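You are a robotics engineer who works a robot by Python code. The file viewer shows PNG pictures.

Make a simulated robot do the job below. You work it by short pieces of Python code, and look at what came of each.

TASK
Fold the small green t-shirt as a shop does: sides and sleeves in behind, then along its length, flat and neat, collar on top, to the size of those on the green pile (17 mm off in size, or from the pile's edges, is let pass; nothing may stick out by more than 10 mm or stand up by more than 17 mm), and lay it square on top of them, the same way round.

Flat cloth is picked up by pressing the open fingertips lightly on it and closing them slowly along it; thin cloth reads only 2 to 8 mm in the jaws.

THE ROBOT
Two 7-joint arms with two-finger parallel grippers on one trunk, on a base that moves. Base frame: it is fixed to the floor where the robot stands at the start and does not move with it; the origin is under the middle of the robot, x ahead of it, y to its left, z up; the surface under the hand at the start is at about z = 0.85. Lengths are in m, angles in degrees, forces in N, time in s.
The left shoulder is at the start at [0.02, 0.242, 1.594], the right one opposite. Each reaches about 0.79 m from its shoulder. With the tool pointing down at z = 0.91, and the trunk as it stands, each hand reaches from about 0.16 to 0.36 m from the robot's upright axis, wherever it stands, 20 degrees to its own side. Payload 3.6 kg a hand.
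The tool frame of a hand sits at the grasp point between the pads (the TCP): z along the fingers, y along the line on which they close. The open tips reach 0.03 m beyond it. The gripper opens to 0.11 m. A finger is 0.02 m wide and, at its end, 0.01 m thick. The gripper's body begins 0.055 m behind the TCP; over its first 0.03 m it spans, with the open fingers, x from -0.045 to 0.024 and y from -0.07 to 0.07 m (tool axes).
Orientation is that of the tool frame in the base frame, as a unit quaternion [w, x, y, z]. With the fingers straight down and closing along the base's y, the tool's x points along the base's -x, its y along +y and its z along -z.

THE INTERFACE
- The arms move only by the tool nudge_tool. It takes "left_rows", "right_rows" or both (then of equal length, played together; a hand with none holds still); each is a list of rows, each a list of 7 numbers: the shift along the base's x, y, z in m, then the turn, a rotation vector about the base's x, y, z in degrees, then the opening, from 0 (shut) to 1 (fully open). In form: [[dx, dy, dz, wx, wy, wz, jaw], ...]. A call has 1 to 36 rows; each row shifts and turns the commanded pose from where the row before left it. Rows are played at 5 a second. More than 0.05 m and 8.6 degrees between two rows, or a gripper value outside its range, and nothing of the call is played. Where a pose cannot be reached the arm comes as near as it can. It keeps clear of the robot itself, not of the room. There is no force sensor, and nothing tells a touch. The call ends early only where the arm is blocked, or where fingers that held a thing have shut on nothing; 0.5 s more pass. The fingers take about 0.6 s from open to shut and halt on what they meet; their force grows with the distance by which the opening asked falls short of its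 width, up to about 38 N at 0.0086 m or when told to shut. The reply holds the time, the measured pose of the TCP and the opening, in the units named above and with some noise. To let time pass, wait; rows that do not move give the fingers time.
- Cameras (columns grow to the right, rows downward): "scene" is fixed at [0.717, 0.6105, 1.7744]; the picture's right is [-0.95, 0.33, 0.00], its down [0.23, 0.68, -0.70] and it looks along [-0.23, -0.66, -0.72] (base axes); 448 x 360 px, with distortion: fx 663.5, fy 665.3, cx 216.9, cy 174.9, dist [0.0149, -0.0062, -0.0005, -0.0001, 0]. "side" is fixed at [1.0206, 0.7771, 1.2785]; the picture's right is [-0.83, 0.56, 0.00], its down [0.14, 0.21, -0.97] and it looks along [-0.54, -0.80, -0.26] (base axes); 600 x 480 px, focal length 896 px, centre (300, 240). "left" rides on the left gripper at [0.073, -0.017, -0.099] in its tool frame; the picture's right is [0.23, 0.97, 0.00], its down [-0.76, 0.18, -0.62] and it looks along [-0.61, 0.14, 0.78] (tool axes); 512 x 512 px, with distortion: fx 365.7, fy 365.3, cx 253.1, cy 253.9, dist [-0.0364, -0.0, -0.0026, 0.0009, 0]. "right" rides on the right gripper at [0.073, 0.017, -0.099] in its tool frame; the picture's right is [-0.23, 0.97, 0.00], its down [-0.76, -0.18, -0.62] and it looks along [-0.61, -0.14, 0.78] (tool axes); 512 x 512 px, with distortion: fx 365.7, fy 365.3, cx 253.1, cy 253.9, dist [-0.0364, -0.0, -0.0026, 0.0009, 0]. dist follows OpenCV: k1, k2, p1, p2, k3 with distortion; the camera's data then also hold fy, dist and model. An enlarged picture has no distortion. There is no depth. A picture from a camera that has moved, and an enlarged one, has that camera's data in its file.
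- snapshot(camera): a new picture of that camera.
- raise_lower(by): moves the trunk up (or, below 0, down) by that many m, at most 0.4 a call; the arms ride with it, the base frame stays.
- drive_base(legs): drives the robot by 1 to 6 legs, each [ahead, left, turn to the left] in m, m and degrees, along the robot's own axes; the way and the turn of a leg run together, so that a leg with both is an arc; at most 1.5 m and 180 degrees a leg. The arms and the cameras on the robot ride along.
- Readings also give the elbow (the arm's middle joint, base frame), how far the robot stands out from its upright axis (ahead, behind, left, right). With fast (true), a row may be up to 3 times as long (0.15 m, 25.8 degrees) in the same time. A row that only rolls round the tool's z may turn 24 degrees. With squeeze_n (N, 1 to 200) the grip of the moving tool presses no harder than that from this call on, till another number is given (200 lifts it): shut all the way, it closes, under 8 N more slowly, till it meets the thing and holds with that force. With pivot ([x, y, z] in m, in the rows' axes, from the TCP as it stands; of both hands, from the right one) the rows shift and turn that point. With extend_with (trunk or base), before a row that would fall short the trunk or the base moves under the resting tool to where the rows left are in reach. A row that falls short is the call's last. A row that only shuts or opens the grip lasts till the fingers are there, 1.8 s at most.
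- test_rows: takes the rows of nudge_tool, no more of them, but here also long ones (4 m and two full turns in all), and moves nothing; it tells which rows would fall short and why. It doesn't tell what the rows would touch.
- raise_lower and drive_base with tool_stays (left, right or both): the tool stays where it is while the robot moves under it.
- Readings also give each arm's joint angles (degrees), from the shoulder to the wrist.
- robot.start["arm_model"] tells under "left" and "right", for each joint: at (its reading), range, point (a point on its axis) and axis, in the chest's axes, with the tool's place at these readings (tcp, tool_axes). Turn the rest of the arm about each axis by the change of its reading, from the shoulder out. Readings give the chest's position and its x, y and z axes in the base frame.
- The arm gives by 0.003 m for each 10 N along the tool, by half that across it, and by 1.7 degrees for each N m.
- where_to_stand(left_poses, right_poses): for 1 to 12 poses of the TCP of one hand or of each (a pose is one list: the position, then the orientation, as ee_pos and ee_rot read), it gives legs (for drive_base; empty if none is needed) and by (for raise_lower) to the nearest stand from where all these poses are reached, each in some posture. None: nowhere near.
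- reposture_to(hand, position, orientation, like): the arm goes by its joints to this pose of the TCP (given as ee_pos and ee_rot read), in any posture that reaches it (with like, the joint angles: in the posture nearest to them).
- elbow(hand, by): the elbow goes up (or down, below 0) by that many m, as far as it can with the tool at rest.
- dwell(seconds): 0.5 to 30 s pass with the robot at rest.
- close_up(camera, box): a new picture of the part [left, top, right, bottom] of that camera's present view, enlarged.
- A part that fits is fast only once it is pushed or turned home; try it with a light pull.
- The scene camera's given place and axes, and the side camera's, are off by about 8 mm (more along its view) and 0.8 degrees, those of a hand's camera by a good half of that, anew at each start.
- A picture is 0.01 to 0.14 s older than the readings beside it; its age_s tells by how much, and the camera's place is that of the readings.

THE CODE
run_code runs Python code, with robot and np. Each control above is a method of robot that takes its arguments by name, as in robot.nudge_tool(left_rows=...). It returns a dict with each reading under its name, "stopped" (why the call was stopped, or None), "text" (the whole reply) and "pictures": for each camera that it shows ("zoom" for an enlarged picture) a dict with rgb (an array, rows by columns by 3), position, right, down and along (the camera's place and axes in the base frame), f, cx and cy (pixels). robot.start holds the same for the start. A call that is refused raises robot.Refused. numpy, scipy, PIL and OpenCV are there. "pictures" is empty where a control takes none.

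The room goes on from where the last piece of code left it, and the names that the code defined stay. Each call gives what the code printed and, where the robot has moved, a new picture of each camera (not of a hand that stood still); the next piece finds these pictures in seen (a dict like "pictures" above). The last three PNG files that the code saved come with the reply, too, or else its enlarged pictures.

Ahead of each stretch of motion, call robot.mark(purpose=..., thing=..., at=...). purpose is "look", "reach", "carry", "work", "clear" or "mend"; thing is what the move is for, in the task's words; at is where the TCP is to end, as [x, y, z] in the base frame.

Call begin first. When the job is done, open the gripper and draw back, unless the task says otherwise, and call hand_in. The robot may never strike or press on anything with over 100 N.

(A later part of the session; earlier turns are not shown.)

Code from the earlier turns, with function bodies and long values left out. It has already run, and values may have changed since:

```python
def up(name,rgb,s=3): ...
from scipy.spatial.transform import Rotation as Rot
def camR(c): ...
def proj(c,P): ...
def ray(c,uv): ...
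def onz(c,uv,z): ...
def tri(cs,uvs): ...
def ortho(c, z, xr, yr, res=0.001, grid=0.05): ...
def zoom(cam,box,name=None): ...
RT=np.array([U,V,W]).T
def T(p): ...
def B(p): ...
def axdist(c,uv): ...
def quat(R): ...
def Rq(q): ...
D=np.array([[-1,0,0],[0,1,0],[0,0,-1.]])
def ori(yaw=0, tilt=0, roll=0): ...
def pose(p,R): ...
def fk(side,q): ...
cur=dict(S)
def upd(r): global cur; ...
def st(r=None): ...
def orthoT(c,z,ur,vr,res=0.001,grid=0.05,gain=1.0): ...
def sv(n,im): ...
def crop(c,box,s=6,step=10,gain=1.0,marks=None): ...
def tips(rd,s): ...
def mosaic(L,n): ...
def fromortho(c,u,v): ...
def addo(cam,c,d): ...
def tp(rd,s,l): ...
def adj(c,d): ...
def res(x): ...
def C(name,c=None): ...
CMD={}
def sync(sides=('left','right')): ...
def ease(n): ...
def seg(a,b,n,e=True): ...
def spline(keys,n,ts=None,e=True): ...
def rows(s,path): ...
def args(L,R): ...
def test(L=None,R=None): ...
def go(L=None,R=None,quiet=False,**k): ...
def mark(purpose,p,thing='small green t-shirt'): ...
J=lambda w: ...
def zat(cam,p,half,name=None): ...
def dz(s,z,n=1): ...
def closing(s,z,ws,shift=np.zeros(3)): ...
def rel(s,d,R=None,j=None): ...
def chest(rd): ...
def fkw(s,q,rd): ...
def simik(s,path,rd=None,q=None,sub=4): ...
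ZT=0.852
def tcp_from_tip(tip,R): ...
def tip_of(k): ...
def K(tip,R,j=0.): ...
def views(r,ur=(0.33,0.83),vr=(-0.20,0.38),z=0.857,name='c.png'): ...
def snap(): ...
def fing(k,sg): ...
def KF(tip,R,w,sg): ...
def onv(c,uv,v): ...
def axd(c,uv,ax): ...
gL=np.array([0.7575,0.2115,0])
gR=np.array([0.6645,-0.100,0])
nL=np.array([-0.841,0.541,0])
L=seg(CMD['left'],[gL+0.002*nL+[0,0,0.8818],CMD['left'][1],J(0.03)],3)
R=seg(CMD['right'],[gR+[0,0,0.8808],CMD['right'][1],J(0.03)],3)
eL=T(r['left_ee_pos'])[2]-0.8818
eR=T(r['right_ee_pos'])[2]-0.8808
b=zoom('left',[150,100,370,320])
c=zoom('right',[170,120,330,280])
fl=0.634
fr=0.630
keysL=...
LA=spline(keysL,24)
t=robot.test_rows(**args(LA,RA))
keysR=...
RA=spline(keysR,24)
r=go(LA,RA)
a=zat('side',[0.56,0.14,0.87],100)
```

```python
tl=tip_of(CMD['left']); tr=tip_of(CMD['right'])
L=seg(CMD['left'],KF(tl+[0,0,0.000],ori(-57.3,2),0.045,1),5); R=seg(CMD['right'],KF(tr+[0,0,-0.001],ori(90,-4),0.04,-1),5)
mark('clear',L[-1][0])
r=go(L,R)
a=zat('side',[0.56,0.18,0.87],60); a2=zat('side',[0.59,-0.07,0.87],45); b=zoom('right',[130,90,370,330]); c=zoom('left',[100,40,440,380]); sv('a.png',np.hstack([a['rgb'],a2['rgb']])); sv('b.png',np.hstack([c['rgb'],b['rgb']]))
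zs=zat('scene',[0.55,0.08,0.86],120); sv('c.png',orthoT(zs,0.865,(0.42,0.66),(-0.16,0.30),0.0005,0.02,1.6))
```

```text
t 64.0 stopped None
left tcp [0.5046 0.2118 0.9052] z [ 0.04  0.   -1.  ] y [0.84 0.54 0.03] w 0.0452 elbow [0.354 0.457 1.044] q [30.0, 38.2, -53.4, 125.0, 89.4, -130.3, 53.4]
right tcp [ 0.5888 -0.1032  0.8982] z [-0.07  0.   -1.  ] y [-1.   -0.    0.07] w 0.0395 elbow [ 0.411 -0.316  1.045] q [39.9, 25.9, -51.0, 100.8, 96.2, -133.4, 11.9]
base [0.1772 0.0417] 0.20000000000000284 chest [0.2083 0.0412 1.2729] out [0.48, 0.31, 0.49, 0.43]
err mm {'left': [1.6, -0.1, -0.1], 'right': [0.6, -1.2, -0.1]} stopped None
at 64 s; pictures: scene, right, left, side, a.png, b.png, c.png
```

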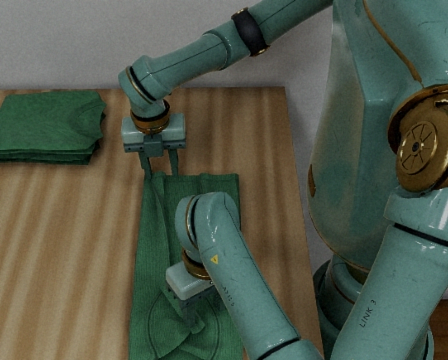

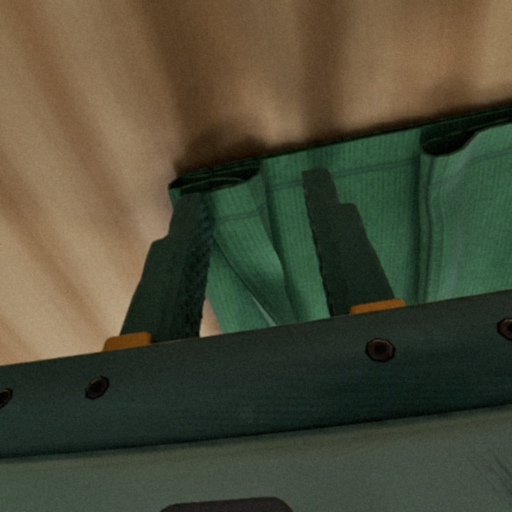

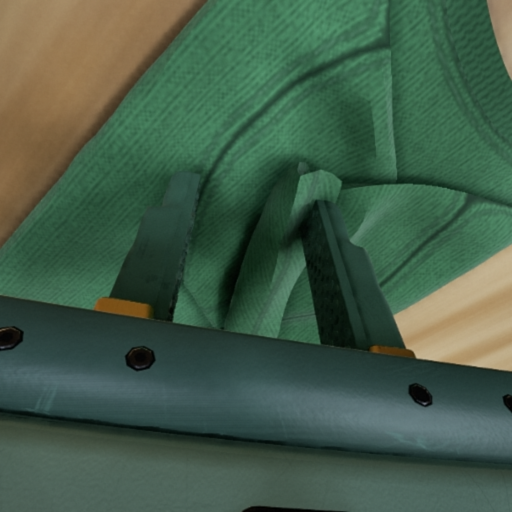

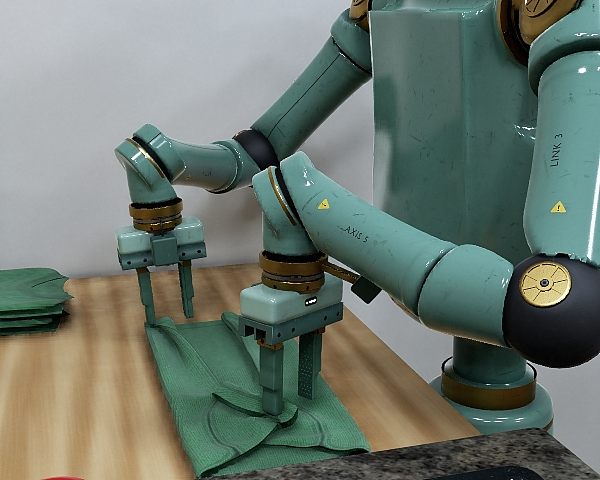

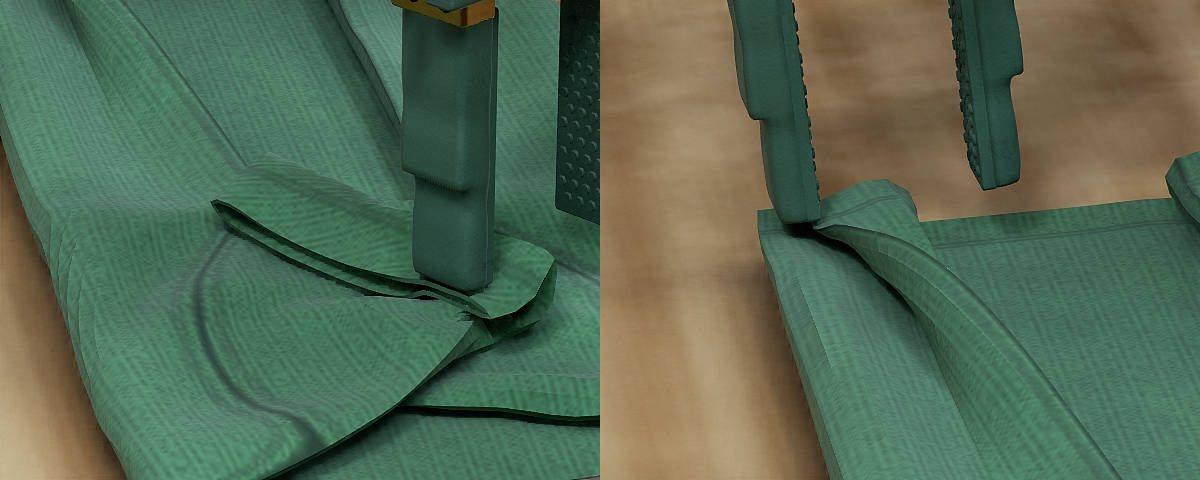

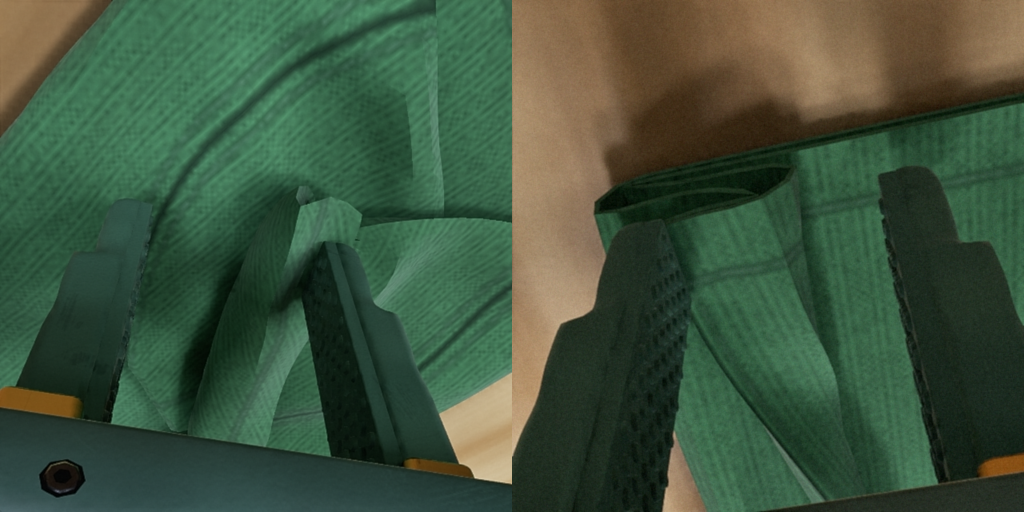

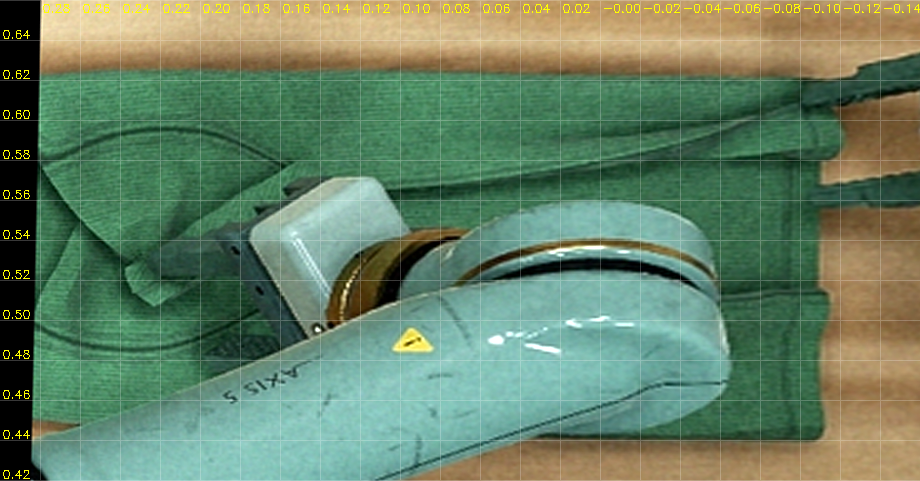

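```python
pl=fing(CMD['left'],1); pr=fing(CMD['right'],-1); print(pl,pr)
d=np.array([-0.84,-0.54,0]); e=np.array([-1.,0,0])
keysL=[CMD['left'],KF(pl+0.012*d-[0,0,0.004],ori(-57.3,-1),0.05,1),KF(pl+0.034*d-[0,0,0.006],ori(-57.3,-5),0.05,1),KF(pl+0.050*d-[0,0,0.005],ori(-57.3,-8),0.05,1),KF(pl+0.054*d+[0,0,0.035],ori(-57.3,-8),0.05,1)]
keysR=[CMD['right'],KF(pr+0.012*e-[0,0,0.002],ori(90,-7),0.045,-1),KF(pr+0.033*e-[0,0,0.003],ori(90,-12),0.045,-1),KF(pr+0.048*e-[0,0,0.002],ori(90,-16),0.045,-1),KF(pr+0.050*e+[0,0,0.035],ori(90,-18),0.045,-1)]
ts=[0,1,2.3,3.3,4.5]
L=spline(keysL,15,ts,e=False); R=spline(keysR,15,ts,e=False)
for s,P in (('left',L),('right',R)):
    o=simik(s,P); print(s,np.array([e_ for q,e_,er in o]).min(0),o[-1][0].round(0))
t=robot.test_rows(**args(L,R)); print(t['text'])
if 'every row is in reach' in t['text']:
    mark('work',L[-1][0]); r=go(L,R)
    views(snap())
    a=zat('side',[0.54,0.12,0.87],100); sv('a.png',a['rgb'])
```

```text
[0.523 0.224 0.876] [ 0.606 -0.102  0.867]
left [0.3546 0.4434 1.0431] [  42.   37.  -64.  129.  113. -138.   74.]
right [ 0.4106 -0.3377  1.0449] [  50.   31.  -61.  104.  124. -140.   28.]
every row is in reach
t 67.4 stopped None
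left tcp [0.4618 0.182  0.9436] z [-0.13  0.   -0.99] y [ 0.84  0.54 -0.11] w 0.0494 elbow [0.399 0.451 1.07 ] q [42.5, 37.1, -64.0, 129.2, 112.0, -137.7, 73.9]
right tcp [ 0.5445 -0.1037  0.937 ] z [-0.31 -0.   -0.95] y [-0.95  0.    0.31] w 0.0437 elbow [ 0.438 -0.338  1.085] q [50.1, 30.9, -60.9, 103.6, 124.1, -139.5, 27.4]
base [0.1772 0.0417] 0.20000000000000284 chest [0.2082 0.0412 1.2731] out [0.48, 0.31, 0.48, 0.45]
err mm {'left': [0.8, 0.7, -0.0], 'right': [0.7, -1.7, -0.5]} stopped None
at 67 s; pictures: scene, right, left, side, c.png, a.png
```

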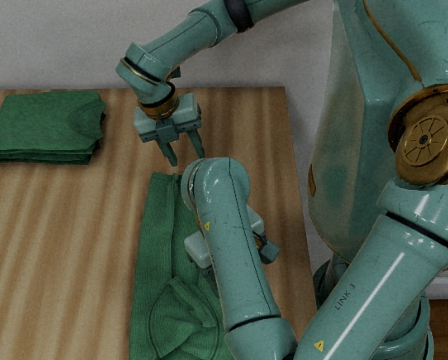

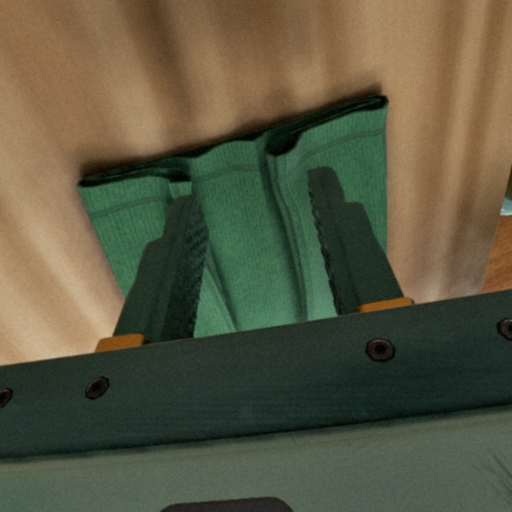

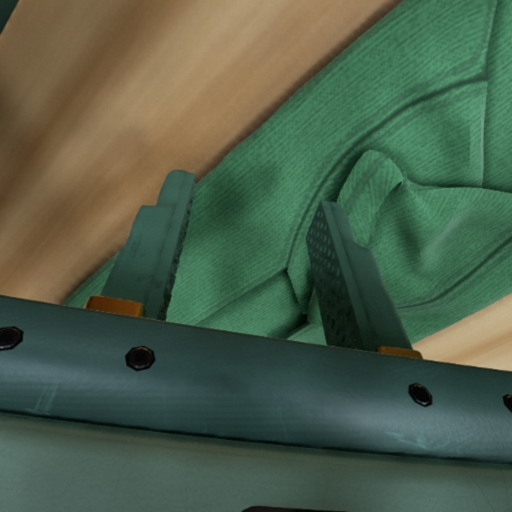

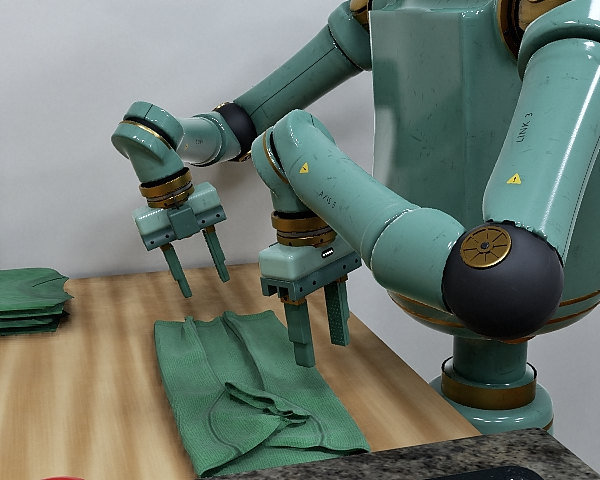

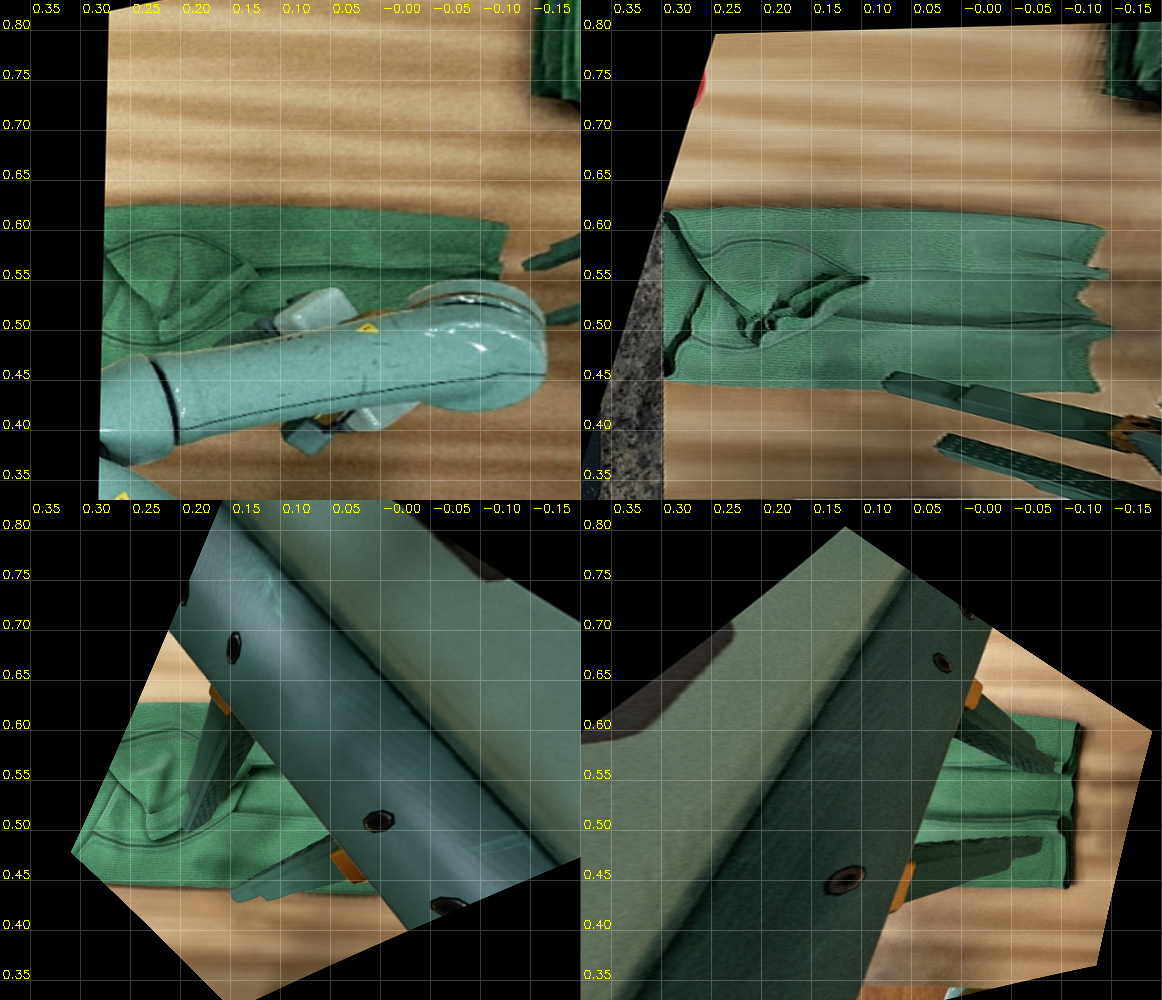

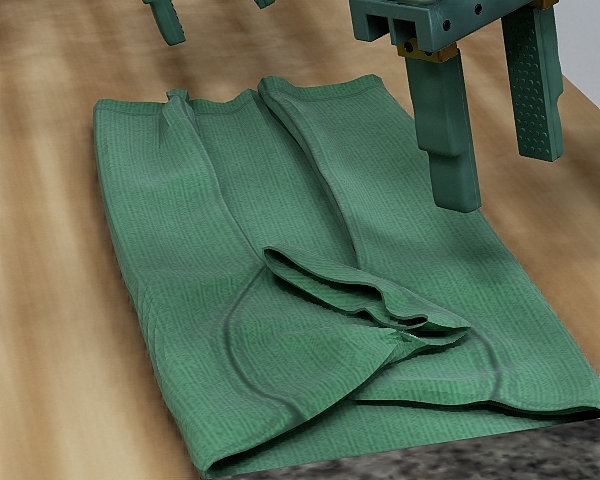

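```python
a=zat('side',[0.53,0.2,0.87],42); a2=zat('side',[0.53,-0.09,0.865],55); b=zoom('right',[70,20,400,350]); c=zoom('left',[270,110,500,340]); sv('a.png',np.hstack([a['rgb'],a2['rgb']])); sv('b.png',np.hstack([c['rgb'],b['rgb']]))
zs=zat('scene',[0.54,0.2,0.86],50); sv('c.png',np.hstack([orthoT(zs,0.868,(0.44,0.64),(0.08,0.30),0.0004,0.02,1.6),orthoT(C('left',c),0.868,(0.44,0.64),(0.08,0.30),0.0004,0.02,1.3)]))
```

```text
at 67 s; pictures: a.png, b.png, c.png
```

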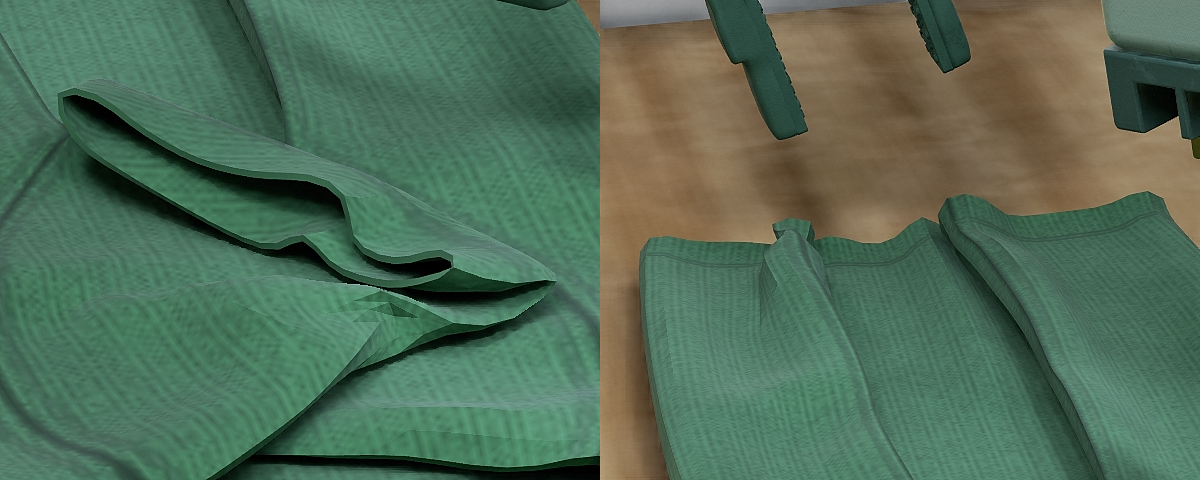

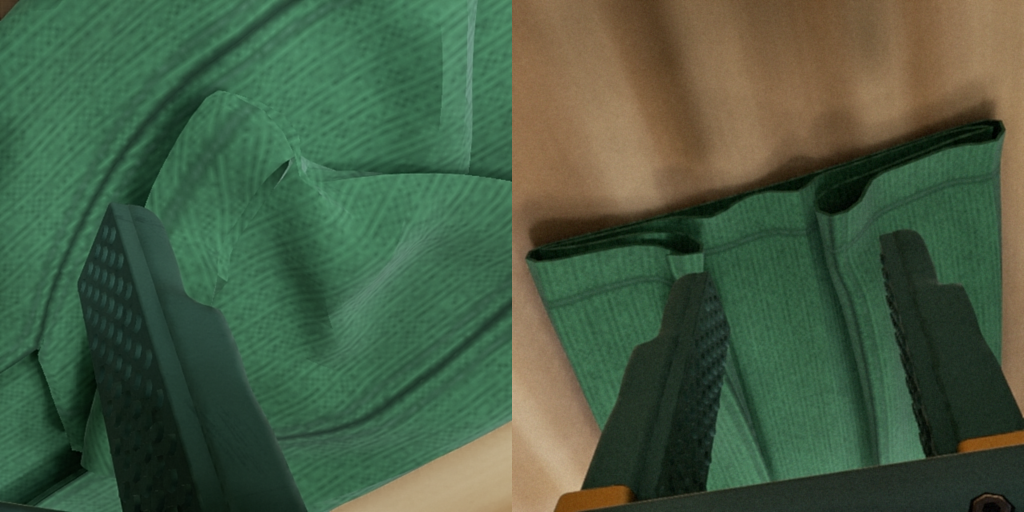

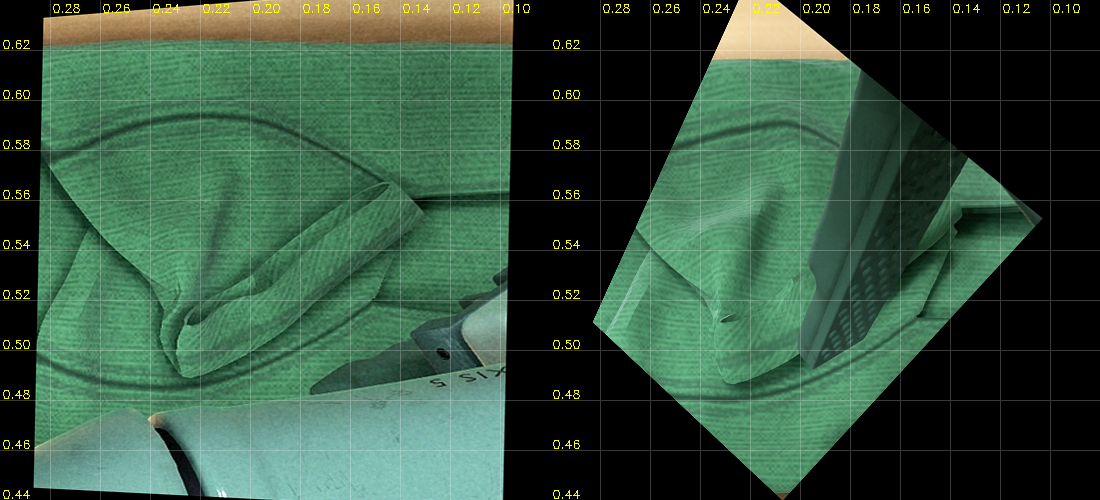

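```python
def ori2(yaw,phi,tilt=0,roll=0): return ori(yaw,tilt,roll)@Rot.from_euler('x',phi,degrees=True).as_matrix()
def pinpush(pin,yaw,sg,w,dh,tilt=0,roll=0):
    # pin: inner tip edge of pinning finger (side sg) ; other finger's lowest edge dh above the pin's lowest edge
    ph=np.arcsin(dh/(w+0.01)); return KF(np.array(pin)+[0,0,0.01*np.sin(ph)],ori2(yaw,sg*np.degrees(ph),tilt,roll),w,sg)
n=np.array([0.84,0.54,0]); pin=np.array([0.541,0.184,0.8583])+0.035*n
k0=pinpush(pin,-57.3,1,0.02,0.005)
L=spline([CMD['left'],[k0[0]+[-0.012,-0.004,0.045],k0[1],k0[2]],[k0[0]+[0,0,0.02],k0[1],k0[2]],k0],11,ts=[0,2.4,3.2,4.2])
L+=[pinpush(pin,-57.3,1,0.02+0.058*t,0.005+0.001*t) for t in np.arange(1,10)/9]
L+=seg(L[-1],[L[-1][0]+[0,0,0.05],L[-1][1],L[-1][2]],4)
o=simik('left',L); print(np.array([e_ for q,e_,er in o]).min(0),np.array([q for q,e_,er in o]).min(0).round(0))
t=robot.test_rows(**args(L,None)); print(t['text'])
if 'every row is in reach' in t['text']:
    mark('mend',L[19][0]); r=go(L,None)
    views(snap())
    a=zat('side',[0.53,0.19,0.87],65); sv('a.png',a['rgb'])
```

```text
[0.3758 0.4151 1.0293] [  32.   29.  -62.  103.   93. -138.   40.]
every row is in reach
t 72.6 stopped None
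left tcp [0.5406 0.1831 0.9406] z [-0.05 -0.04 -1.  ] y [ 0.84  0.54 -0.06] w 0.0775 elbow [0.402 0.428 1.056] q [40.0, 31.7, -52.7, 116.8, 106.3, -138.6, 59.6]
right tcp [ 0.5445 -0.1036  0.9368] z [-0.31  0.   -0.95] y [-0.95  0.    0.31] w 0.0437 elbow [ 0.438 -0.338  1.085] q [50.1, 30.8, -60.8, 103.5, 124.0, -139.5, 27.2]
base [0.1772 0.0417] 0.20000000000000284 chest [0.208  0.0414 1.2736] out [0.48, 0.31, 0.46, 0.45]
err mm {'left': [1.3, 0.2, -1.0], 'right': [0.6, -1.6, -0.7]} stopped None
at 73 s; pictures: scene, left, side, c.png, a.png
```

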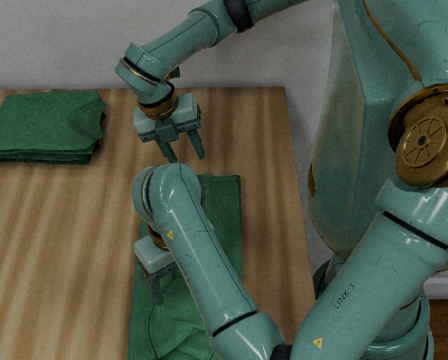

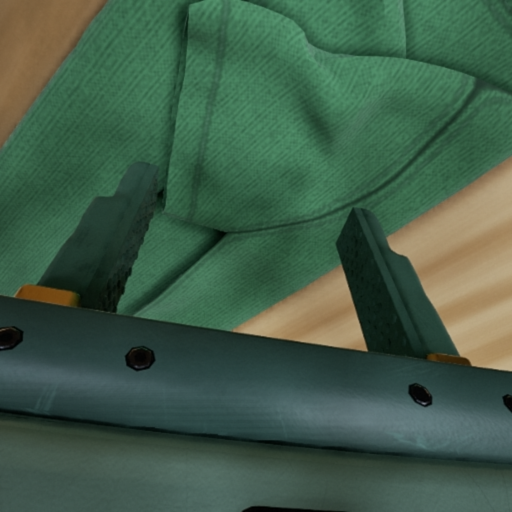

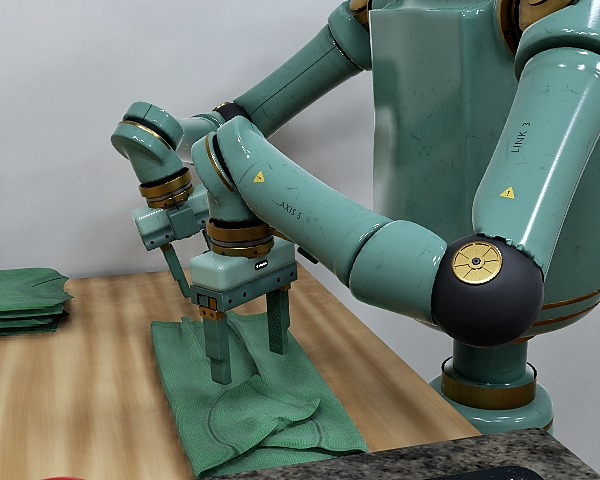

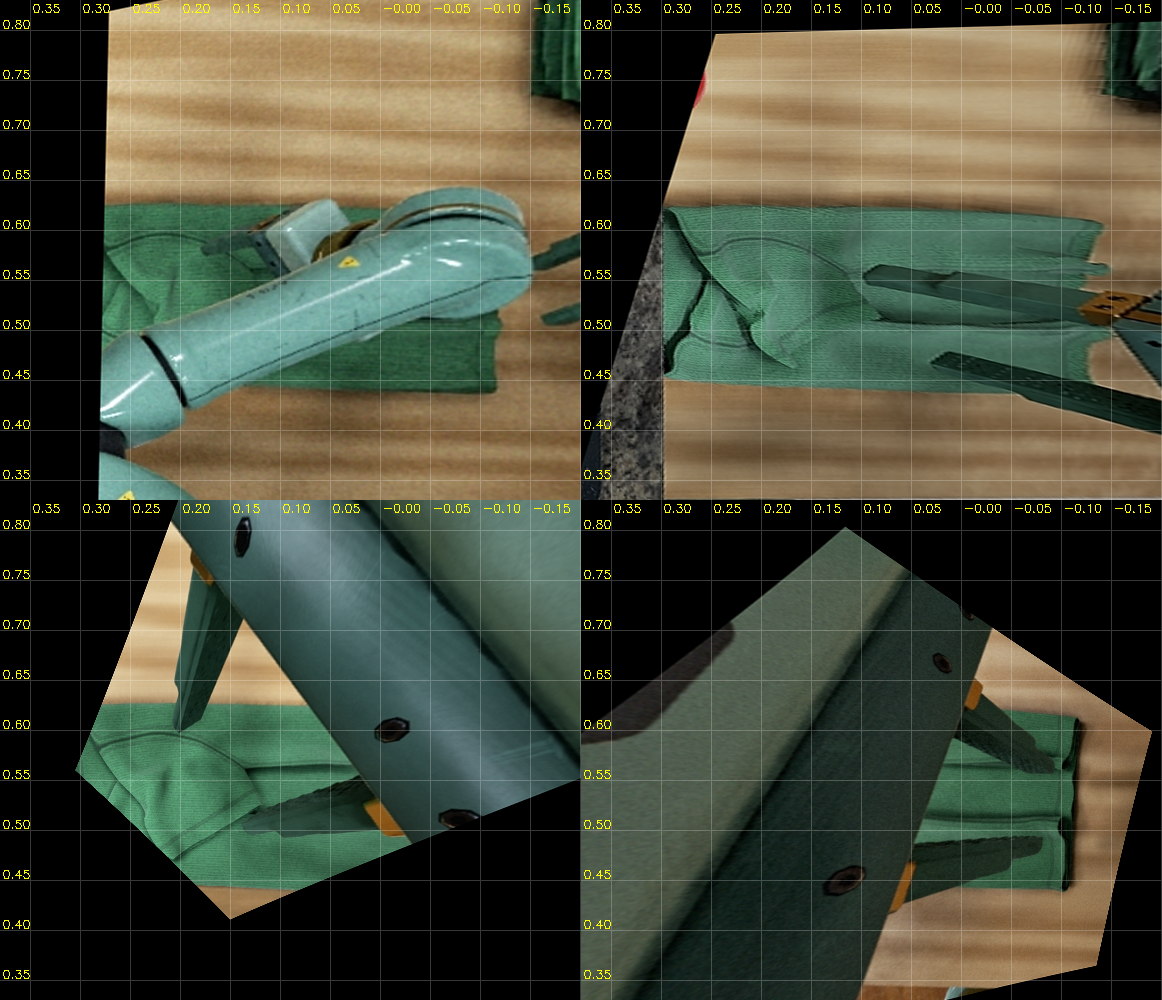

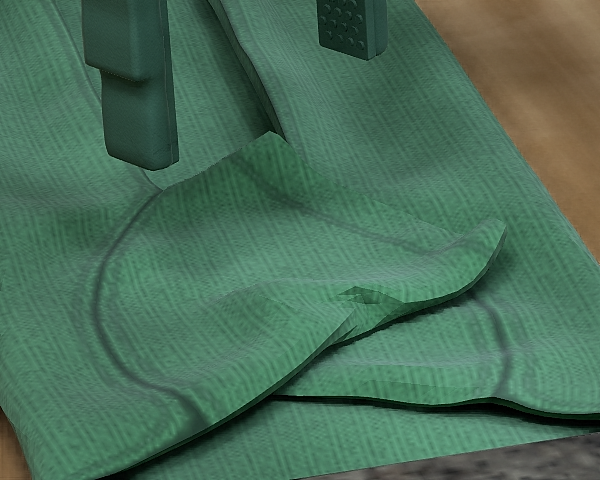

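```python
def segd(a,b,c,d):
    s=np.linspace(0,1,12)[:,None]; A=a+(b-a)*s; Bq=c+(d-c)*s
    return np.linalg.norm(A[:,None]-Bq[None],axis=2).min()
def caps(s,q,rd):
    p,R,pts=fkw(s,q,rd); y=0.017*(1 if s=='right' else -1)
    f=lambda l:p+R@np.array(l)
    return [(pts[1],pts[3],0.048),(pts[3],pts[5],0.043),(pts[5],f([0,0,-0.10]),0.042),(f([-0.01,-0.045,-0.075]),f([-0.01,0.045,-0.075]),0.035),(f([0.08,y,-0.11]),f([0.075,y,-0.105]),0.022),(f([0,0,-0.05]),f([0,0,0.02]),0.015)]
def torso_d(c,rd):
    ch,A=chest(rd); a,b,r=c; s=np.linspace(0,1,12)[:,None]; P=(a+(b-a)*s-ch)@A
    P=P[(P[:,2]>-0.42)]
    if len(P)==0: return 1
    k=np.interp(P[:,2],[-0.415,-0.39,-0.365,-0.30,-0.2,0],[0.35,0.68,0.85,1,1,0.9])
    e=(np.abs(P[:,0]/(0.158*k))**2.5+np.abs(P[:,1]/(0.16*k))**2.5)**0.4
    return (np.linalg.norm(P[:,:2],axis=1)*(1-1/e)).min()-r
def mkrd(u,v,h,z):
    pit=np.radians(np.interp(-z,[-1.593,-1.394,-1.33,-1.275,-1.23],[0.07,1.47,2.9,4.59,6.4]))
    A=RT@Rot.from_euler('z',h,degrees=True).as_matrix()@Rot.from_euler('y',pit).as_matrix()
    fw=RT@np.array([np.cos(np.radians(h)),np.sin(np.radians(h)),0])
    return {'chest position':B([u,v,z])+fw*0.385*np.sin(pit),'chest axes':A.T}
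def report(L,R,rd=None,q0=None,every=3):
    rd=rd or cur; q0=q0 or {s:cur[s+'_joint angles'] for s in ('left','right')}
    oL=simik('left',L,rd,q0['left']); oR=simik('right',R,rd,q0['right'])
    for i in list(range(every-1,len(L)-1,every))+[len(L)-1]:
        cl,cr=caps('left',oL[i][0],rd),caps('right',oR[i][0],rd)
        aa=min(segd(a[0],a[1],b[0],b[1])-a[2]-b[2] for a in cl for b in cr)
        tl=min(torso_d(c,rd) for c in cl[1:]); tr=min(torso_d(c,rd) for c in cr[1:])
        wall=min(min(T(c[0])[1],T(c[1])[1])-c[2] for c in cr)+0.40
        print(i,'L',oL[i][0].round(0).astype(int),'%.3f'%oL[i][2],'R',oR[i][0].round(0).astype(int),'%.3f'%oR[i][2],'arms %.3f torso %.3f %.3f wall %.3f elz %.2f %.2f'%(aa,tl,tr,wall,oL[i][1][2],oR[i][1][2]))
    return {'left':oL[-1][0],'right':oR[-1][0]}
hL=np.array([0.455,-0.088,0]); hR=np.array([0.597,-0.092,0])
L=spline([CMD['left'],[hL+[0.02,0.10,0.945],ori(-20),J(0.05)],[hL+[0,0,0.895],ori(0),J(0.04)]],16)
R=spline([CMD['right'],[hR+[0,-0.01,0.94],ori(35,-8),J(0.04)],[hR+[0,0,0.895],ori(0),J(0.04)]],16)
q=report(L,R)
print(robot.test_rows(**args(L,R))['text'])
```

```text
2 L [  44   25  -62  118  106 -139   81] 0.000 R [  52   30  -61  101  120 -136   38] 0.000 arms 0.111 torso 0.108 0.180 wall 0.016 elz 1.06 1.09
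5 L [  49   15  -73  115  104 -138  108] 0.000 R [  54   30  -62   99  114 -131   55] 0.000 arms 0.060 torso 0.044 0.206 wall 0.018 elz 1.06 1.10
8 L [  52    4  -79  107  102 -137  128] 0.000 R [  55   31  -64  100  108 -126   76] 0.000 arms 0.048 torso 0.020 0.193 wall 0.015 elz 1.07 1.10
11 L [  49   -5  -80   98   95 -134  133] 0.000 R [  52   31  -64  102  100 -122   88] 0.000 arms 0.012 torso 0.026 0.175 wall 0.015 elz 1.06 1.09
14 L [  46  -10  -81   89   87 -129  134] 0.000 R [  49   30  -65  101   93 -118   98] 0.000 arms -0.002 torso 0.043 0.166 wall 0.019 elz 1.05 1.08
15 L [  45  -11  -81   88   85 -128  134] 0.000 R [  49   30  -65  101   91 -117  100] 0.000 arms -0.001 torso 0.047 0.165 wall 0.021 elz 1.05 1.08
every row is in reach
at 73 s; pictures: scene, side
```

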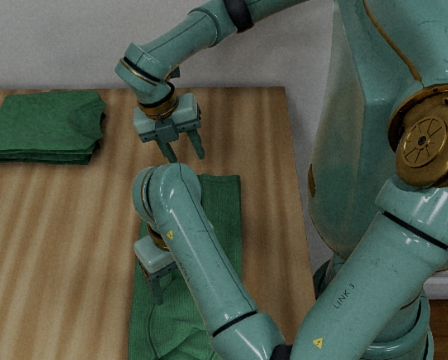

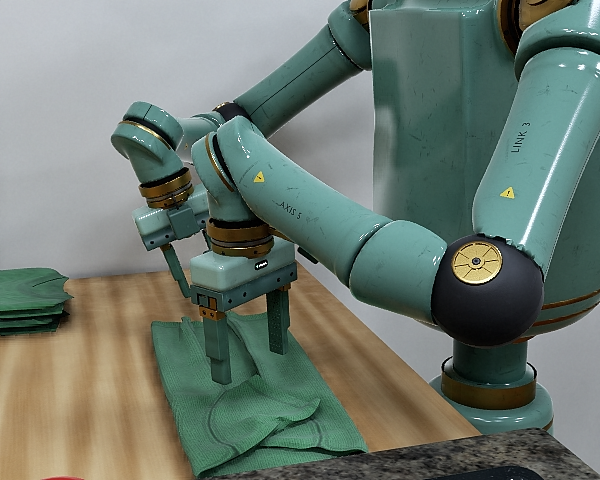

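```python
TL,TR=4,-11
def pair(v,z,roll=0,j=0,uL=0.454,uR=0.607,tl=None,tr=None):
    return K([uL,v,z],ori(0,TL if tl is None else tl,roll),j),K([uR,v,z],ori(0,TR if tr is None else tr,roll),j)
def paths(keys,n,ts=None,e=True): return spline([k[0] for k in keys],n,ts,e),spline([k[1] for k in keys],n,ts,e)
a=pair(-0.09,0.865,0,J(0.04),uR=0.597)
L=spline([CMD['left'],[hL+[0.015,0.10,0.945],ori(-20,2),J(0.05)],a[0]],16)
R=spline([CMD['right'],[hR+[0.005,-0.01,0.94],ori(35,-14),J(0.04)],a[1]],16)
q=report(L,R)
print('fold')
L2,R2=paths([a,pair(-0.13,0.91,-12),pair(-0.16,0.97,-22),pair(-0.10,1.04,-15),pair(0.0,1.03,-5),pair(0.08,0.96,0),pair(0.12,0.89,0),pair(0.16,0.89,0),pair(0.2,0.89,0)],27,e=False)
q2=report(L2,R2,q0=q)
print(robot.test_rows(**args(L[3::4]+L2,R[3::4]+R2))['text'])
```

```text
2 L [  44   26  -62  119  105 -139   81] 0.000 R [  53   30  -62   99  122 -136   38] 0.000 arms 0.113 torso 0.105 0.184 wall 0.019 elz 1.05 1.09
5 L [  49   15  -73  117  103 -139  109] 0.000 R [  57   29  -64   94  119 -132   54] 0.000 arms 0.073 torso 0.037 0.215 wall 0.025 elz 1.06 1.11
8 L [  52    3  -80  109  100 -138  130] 0.000 R [  59   29  -67   93  116 -128   74] 0.000 arms 0.069 torso 0.012 0.212 wall 0.024 elz 1.06 1.11
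11 L [  49   -5  -82   99   92 -135  135] 0.000 R [  58   28  -68   92  111 -123   86] 0.000 arms 0.043 torso 0.018 0.197 wall 0.027 elz 1.05 1.11
14 L [  45  -10  -82   91   83 -130  136] 0.000 R [  56   27  -69   90  106 -119   95] 0.000 arms 0.037 torso 0.035 0.191 wall 0.034 elz 1.04 1.10
15 L [  44  -11  -82   89   81 -129  136] 0.000 R [  56   27  -69   90  105 -118   97] 0.000 arms 0.039 torso 0.039 0.190 wall 0.035 elz 1.04 1.10
fold
2 L [  45  -11  -78   94   77 -122  133] 0.000 R [  65   28  -77   91  116 -130  108] 0.000 arms 0.049 torso 0.040 0.200 wall 0.030 elz 1.05 1.14
5 L [  46  -13  -74   98   77 -119  132] 0.000 R [  77   30  -86   94  129 -139  120] 0.000 arms 0.049 torso 0.042 0.202 wall 0.022 elz 1.05 1.19
8 L [  56  -12  -71  107   99 -135  150] 0.000 R [  88   28  -88   96  143 -140  125] 0.000 arms 0.049 torso 0.036 0.196 wall 0.033 elz 1.09 1.24
11 L [  67   -2  -74  117  117 -139  162] 0.000 R [  86   19  -83   91  141 -136  125] 0.000 arms 0.049 torso 0.005 0.186 wall 0.079 elz 1.13 1.23
14 L [  67   11  -78  128  121 -141  163] 0.000 R [  78    7  -77   82  130 -131  121] 0.000 arms 0.049 torso -0.007 0.185 wall 0.140 elz 1.13 1.19
17 L [  50   22  -77  130  106 -144  152] 0.000 R [  67   -3  -73   68  111 -123  110] 0.000 arms 0.049 torso -0.005 0.164 wall 0.152 elz 1.07 1.14
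20 L [  37   28  -70  130   92 -140  137] 0.000 R [  64  -11  -73   55  101 -117  101] 0.000 arms 0.049 torso 0.004 0.128 wall 0.152 elz 1.03 1.13
23 L [  34   34  -66  133   90 -137  131] 0.000 R [  65  -20  -72   42   98 -113   95] 0.000 arms 0.049 torso 0.016 0.103 wall 0.152 elz 1.04 1.14
26 L [  31   41  -62  136   88 -132  123] 0.000 R [  68  -23  -73   27   97 -108   89] 0.069 arms 0.078 torso 0.034 0.098 wall 0.152 elz 1.05 1.16
left hand would fall short: row 16, 17, 18, 19, 20, 21, 22, 23, 24 (row 16: the arm would meet the robot's body; short by 0.012 m and 1.0 degrees; another posture of the arm reaches the last pose; with extend_with the robot looks for a place from which the rows are in reach)
right hand would fall short: row 30, 31 (row 30: joint 2 at its end (1 is at the shoulder); short by 0.008 m and 0.0 degrees; the last pose is in reach with the trunk moved by -0.25 m; with extend_with the robot looks for a place from which the rows are in reach)
at 73 s; pictures: scene, side
```

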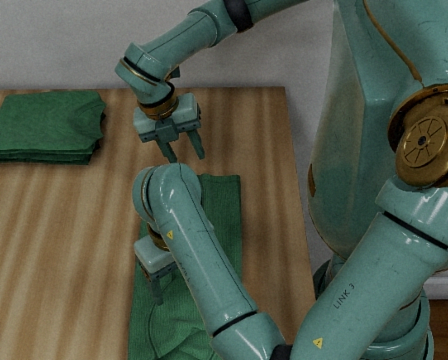

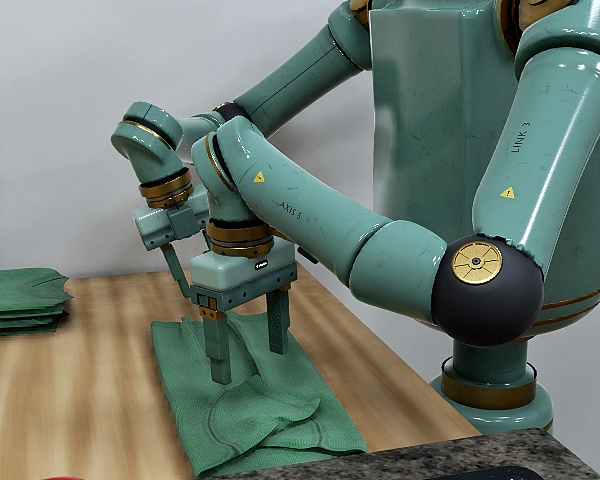

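```python
TL,TR=-4,-15
a=pair(-0.09,0.865,0,J(0.04),uR=0.597)
L=spline([CMD['left'],[hL+[0.025,0.10,0.945],ori(-20,-3),J(0.05)],a[0]],16)
R=spline([CMD['right'],[hR+[0.012,-0.01,0.94],ori(35,-17),J(0.04)],a[1]],16)
q=report(L,R,every=5)
print('fold')
L2,R2=paths([a,pair(-0.13,0.905,-12),pair(-0.175,0.99,-25),pair(-0.11,1.045,-15),pair(-0.02,1.035,-5),pair(0.06,0.97,0),pair(0.11,0.89,0),pair(0.13,0.88,0)],24,e=False)
q2=report(L2,R2,q0=q)
print(robot.test_rows(**args(L[3::4]+L2,R[3::4]+R2))['text'])
print('lift')
L3,R3=paths([pair(0.11,0.865,0),pair(0.08,0.94,0),pair(0.0,1.04,0)],6)
q3=report(L3,R3,q0=q2)
def pairD(c,z,yaw,tilt,hs=0.075,rl=0,rr=0):
    # yaw of the pair (0: along u, right hand far); tools lean about their own x (tips toward the fold end)
    d=np.array([np.cos(np.radians(yaw)),np.sin(np.radians(yaw)),0]); c=np.array([c[0],c[1],z]); out=[]
    for sg,lean in ((-1,rl),(1,rr)):
        Rm=RT@Rot.from_euler('z',yaw,degrees=True).as_matrix()@Rot.from_euler('x',tilt,degrees=True).as_matrix()@Rot.from_euler('y',-lean,degrees=True).as_matrix()@D
        out.append(K(c+sg*hs*d,Rm))
    return out
for base in [(0.177,0.042,0,1.273),(0.19,0.0,-12,1.273),(0.19,-0.01,-18,1.273)]:
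    print(base); rd=mkrd(*base)
    L4,R4=paths([pairD((0.55,-0.04),1.05,-12,0,rl=-4,rr=-15),pairD((0.68,-0.13),1.06,-50,15,rl=5,rr=-5),pairD((0.82,-0.23),1.06,-80,40,rl=15,rr=5),pairD((0.925,-0.256),1.03,-90,58,rl=25,rr=10),pairD((0.85,-0.256),0.96,-90,45,rl=22,rr=10),pairD((0.785,-0.256),0.905,-90,30,rl=18,rr=10)],20,e=False)
    report(L4,R4,rd,q3,every=2)
```

```text
4 L [  49   18  -69  115  106 -138   98] 0.000 R [  57   28  -64   92  122 -134   47] 0.000 arms 0.076 torso 0.070 0.212 wall 0.029 elz 1.06 1.11
9 L [  53    0  -78  102  103 -135  128] 0.000 R [  61   28  -69   88  119 -127   77] 0.000 arms 0.054 torso 0.030 0.219 wall 0.032 elz 1.07 1.12
14 L [  47  -10  -80   87   90 -128  132] 0.000 R [  58   26  -71   86  111 -120   94] 0.000 arms 0.027 torso 0.051 0.202 wall 0.040 elz 1.05 1.11
15 L [  46  -11  -80   85   89 -127  132] 0.000 R [  58   26  -72   85  110 -119   96] 0.000 arms 0.028 torso 0.055 0.201 wall 0.042 elz 1.05 1.10
fold
2 L [  45  -11  -75   89   84 -120  127] 0.000 R [  66   26  -79   86  119 -129  106] 0.000 arms 0.038 torso 0.055 0.210 wall 0.039 elz 1.05 1.14
5 L [  48  -15  -70   94   85 -117  127] 0.000 R [  81   30  -90   91  136 -141  120] 0.000 arms 0.038 torso 0.058 0.215 wall 0.023 elz 1.06 1.21
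8 L [  58  -13  -68  100  103 -129  142] 0.000 R [  91   28  -92   93  148 -141  123] 0.000 arms 0.038 torso 0.056 0.209 wall 0.031 elz 1.10 1.25
11 L [  68   -4  -72  109  120 -133  154] 0.000 R [  88   21  -85   89  146 -136  122] 0.000 arms 0.038 torso 0.030 0.199 wall 0.067 elz 1.14 1.24
14 L [  70    7  -76  119  126 -135  156] 0.000 R [  82   11  -79   82  137 -131  119] 0.000 arms 0.038 torso 0.014 0.195 wall 0.119 elz 1.15 1.21
17 L [  57   18  -77  124  116 -137  149] 0.000 R [  71    0  -75   69  120 -125  110] 0.000 arms 0.038 torso 0.013 0.181 wall 0.152 elz 1.09 1.15
20 L [  43   25  -72  123  101 -136  135] 0.000 R [  65  -10  -74   52  107 -117   98] 0.000 arms 0.038 torso 0.019 0.136 wall 0.152 elz 1.05 1.13
23 L [  40   28  -70  124   99 -135  132] 0.000 R [  65  -14  -74   46  104 -115   95] 0.000 arms 0.038 torso 0.023 0.121 wall 0.152 elz 1.04 1.13
left hand would fall short: row 20, 21, 22, 23, 24, 25, 26, 27, 28 (row 20: the arm would meet the robot's body; short by 0.012 m and 1.0 degrees; another posture of the arm reaches the last pose; with extend_with the robot looks for a place from which the rows are in reach)
lift
2 L [  55   19  -76  124  114 -139  149] 0.000 R [  69   -1  -74   67  118 -126  110] 0.000 arms 0.038 torso 0.013 0.173 wall 0.152 elz 1.08 1.15
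5 L [  75    3  -77  115  132 -137  160] 0.000 R [  81   15  -75   86  140 -134  121] 0.000 arms 0.038 torso 0.018 0.196 wall 0.100 elz 1.17 1.21
(0.177, 0.042, 0, 1.273)
1 L [  76   -8  -71   91  132 -156  127] 0.000 R [  78   35  -64   90  129 -124  126] 0.000 arms 0.031 torso 0.098 0.273 wall -0.007 elz 1.18 1.20
3 L [  68  -20  -58   74  107 -164   92] 0.003 R [  73   42  -56   88  115 -113  126] 0.000 arms 0.033 torso 0.113 0.305 wall -0.039 elz 1.16 1.19
5 L [  73  -23  -59   55   61 -117   33] 0.019 R [ 66  47 -49  88  95 -97 126] 0.000 arms 0.038 torso 0.110 0.313 wall -0.061 elz 1.18 1.18
7 L [ 81 -23 -70  31  51 -76   0] 0.079 R [ 61  47 -46  86  72 -81 133] 0.000 arms 0.086 torso 0.118 0.309 wall -0.062 elz 1.22 1.16
9 L [ 88 -23 -80   2  45 -34 -23] 0.215 R [ 61  40 -46  74  55 -67 133] 0.000 arms 0.197 torso 0.121 0.291 wall -0.033 elz 1.25 1.15
11 L [  73  -23 -147    2  -21   34  103] 0.178 R [ 59  34 -46  65  34 -55 140] 0.000 arms 0.184 torso 0.102 0.272 wall -0.006 elz 1.15 1.13
13 L [  89  -23 -141   20  -70   24  134] 0.094 R [ 56  36 -46  70  39 -61 141] 0.000 arms 0.113 torso 0.125 0.274 wall -0.016 elz 1.22 1.12
15 L [ -66  -23 -147    2 -164  164 -172] 1.210 R [ 51  40 -46  78  44 -68 145] 0.000 arms 0.339 torso 0.070 0.278 wall -0.034 elz 1.20 1.11
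17 L [ -66  -23 -147    2 -164  164 -172] 1.186 R [ 49  42 -47  81  50 -75 145] 0.000 arms 0.339 torso 0.070 0.280 wall -0.041 elz 1.20 1.11
19 L [ -66  -23 -147    2 -164  164 -172] 1.165 R [ 47  43 -47  82  57 -82 146] 0.000 arms 0.339 torso 0.070 0.281 wall -0.044 elz 1.20 1.11
(0.19, 0.0, -12, 1.273)
1 L [  78   13  -73  114  139 -151  138] 0.000 R [  80   12  -67   76  125 -125  124] 0.000 arms 0.031 torso 0.079 0.232 wall 0.004 elz 1.19 1.21
3 L [  75    8  -68  100  132 -164  115] 0.001 R [  77   19  -60   76  110 -115  125] 0.000 arms 0.033 torso 0.150 0.250 wall -0.032 elz 1.18 1.19
5 L [  56   -9  -44   87   69 -152   51] 0.000 R [ 72  25 -54  78  90 -99 126] 0.000 arms 0.028 torso 0.127 0.261 wall -0.059 elz 1.10 1.17
7 L [  69    0  -61   74   52 -104   17] 0.000 R [ 68  25 -52  77  67 -83 133] 0.000 arms 0.024 torso 0.179 0.258 wall -0.061 elz 1.15 1.16
9 L [ 73   0 -67  58  41 -70  -3] 0.000 R [ 69  19 -53  62  50 -66 131] 0.000 arms 0.028 torso 0.185 0.240 wall -0.030 elz 1.17 1.16
11 L [ 73  -1 -72  44  31 -41 -16] 0.000 R [ 68  13 -55  50  30 -51 140] 0.000 arms 0.029 torso 0.180 0.220 wall 0.001 elz 1.17 1.15
13 L [ 70   0 -71  49  36 -49 -13] 0.000 R [ 65  15 -54  56  35 -59 140] 0.000 arms 0.026 torso 0.178 0.222 wall -0.010 elz 1.15 1.13
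15 L [ 65   1 -71  58  38 -59  -7] 0.000 R [ 59  20 -54  67  40 -69 143] 0.000 arms 0.023 torso 0.174 0.226 wall -0.030 elz 1.13 1.11
17 L [ 63   1 -70  60  44 -66  -5] 0.000 R [ 57  21 -54  70  46 -77 144] 0.000 arms 0.020 torso 0.167 0.226 wall -0.036 elz 1.12 1.10
19 L [ 61  -1 -69  60  50 -72  -3] 0.000 R [ 55  22 -54  72  52 -84 144] 0.000 arms 0.016 torso 0.158 0.225 wall -0.039 elz 1.11 1.09
(0.19, -0.01, -18, 1.273)
1 L [  79   22  -73  121  140 -149  142] 0.000 R [  81    1  -67   66  122 -126  119] 0.000 arms 0.031 torso 0.077 0.198 wall 0.023 elz 1.20 1.21
3 L [  75   17  -69  109  136 -164  121] 0.000 R [  79    8  -61   67  108 -114  120] 0.000 arms 0.032 torso 0.148 0.219 wall -0.014 elz 1.18 1.20
5 L [  57    3  -46   96   88 -163   70] 0.000 R [ 75  14 -57  69  88 -97 121] 0.000 arms 0.028 torso 0.167 0.234 wall -0.044 elz 1.10 1.18
7 L [  55    0  -40   85   40 -115    9] 0.000 R [ 72  15 -56  67  66 -80 129] 0.000 arms 0.024 torso 0.154 0.233 wall -0.047 elz 1.09 1.17
9 L [ 62   6 -49  71  33 -81  -7] 0.000 R [ 73   8 -57  50  50 -60 127] 0.000 arms 0.028 torso 0.188 0.212 wall -0.011 elz 1.12 1.17
11 L [ 63   9 -55  61  26 -52 -19] 0.000 R [ 74   0 -61  32  32 -41 135] 0.000 arms 0.029 torso 0.198 0.187 wall 0.031 elz 1.12 1.18
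13 L [ 60   8 -54  64  29 -59 -16] 0.000 R [ 70   4 -60  42  36 -51 136] 0.000 arms 0.026 torso 0.190 0.194 wall 0.012 elz 1.11 1.15
15 L [ 54   8 -53  71  32 -68 -11] 0.000 R [ 64  10 -59  56  40 -64 140] 0.000 arms 0.023 torso 0.177 0.201 wall -0.015 elz 1.08 1.13
17 L [ 52   7 -52  72  37 -76  -8] 0.000 R [ 61  12 -59  60  45 -72 141] 0.000 arms 0.020 torso 0.166 0.202 wall -0.022 elz 1.07 1.11
19 L [ 50   5 -51  72  42 -82  -5] 0.000 R [ 60  12 -59  62  51 -80 141] 0.000 arms 0.016 torso 0.155 0.201 wall -0.025 elz 1.06 1.11
at 73 s; pictures: scene, side
```

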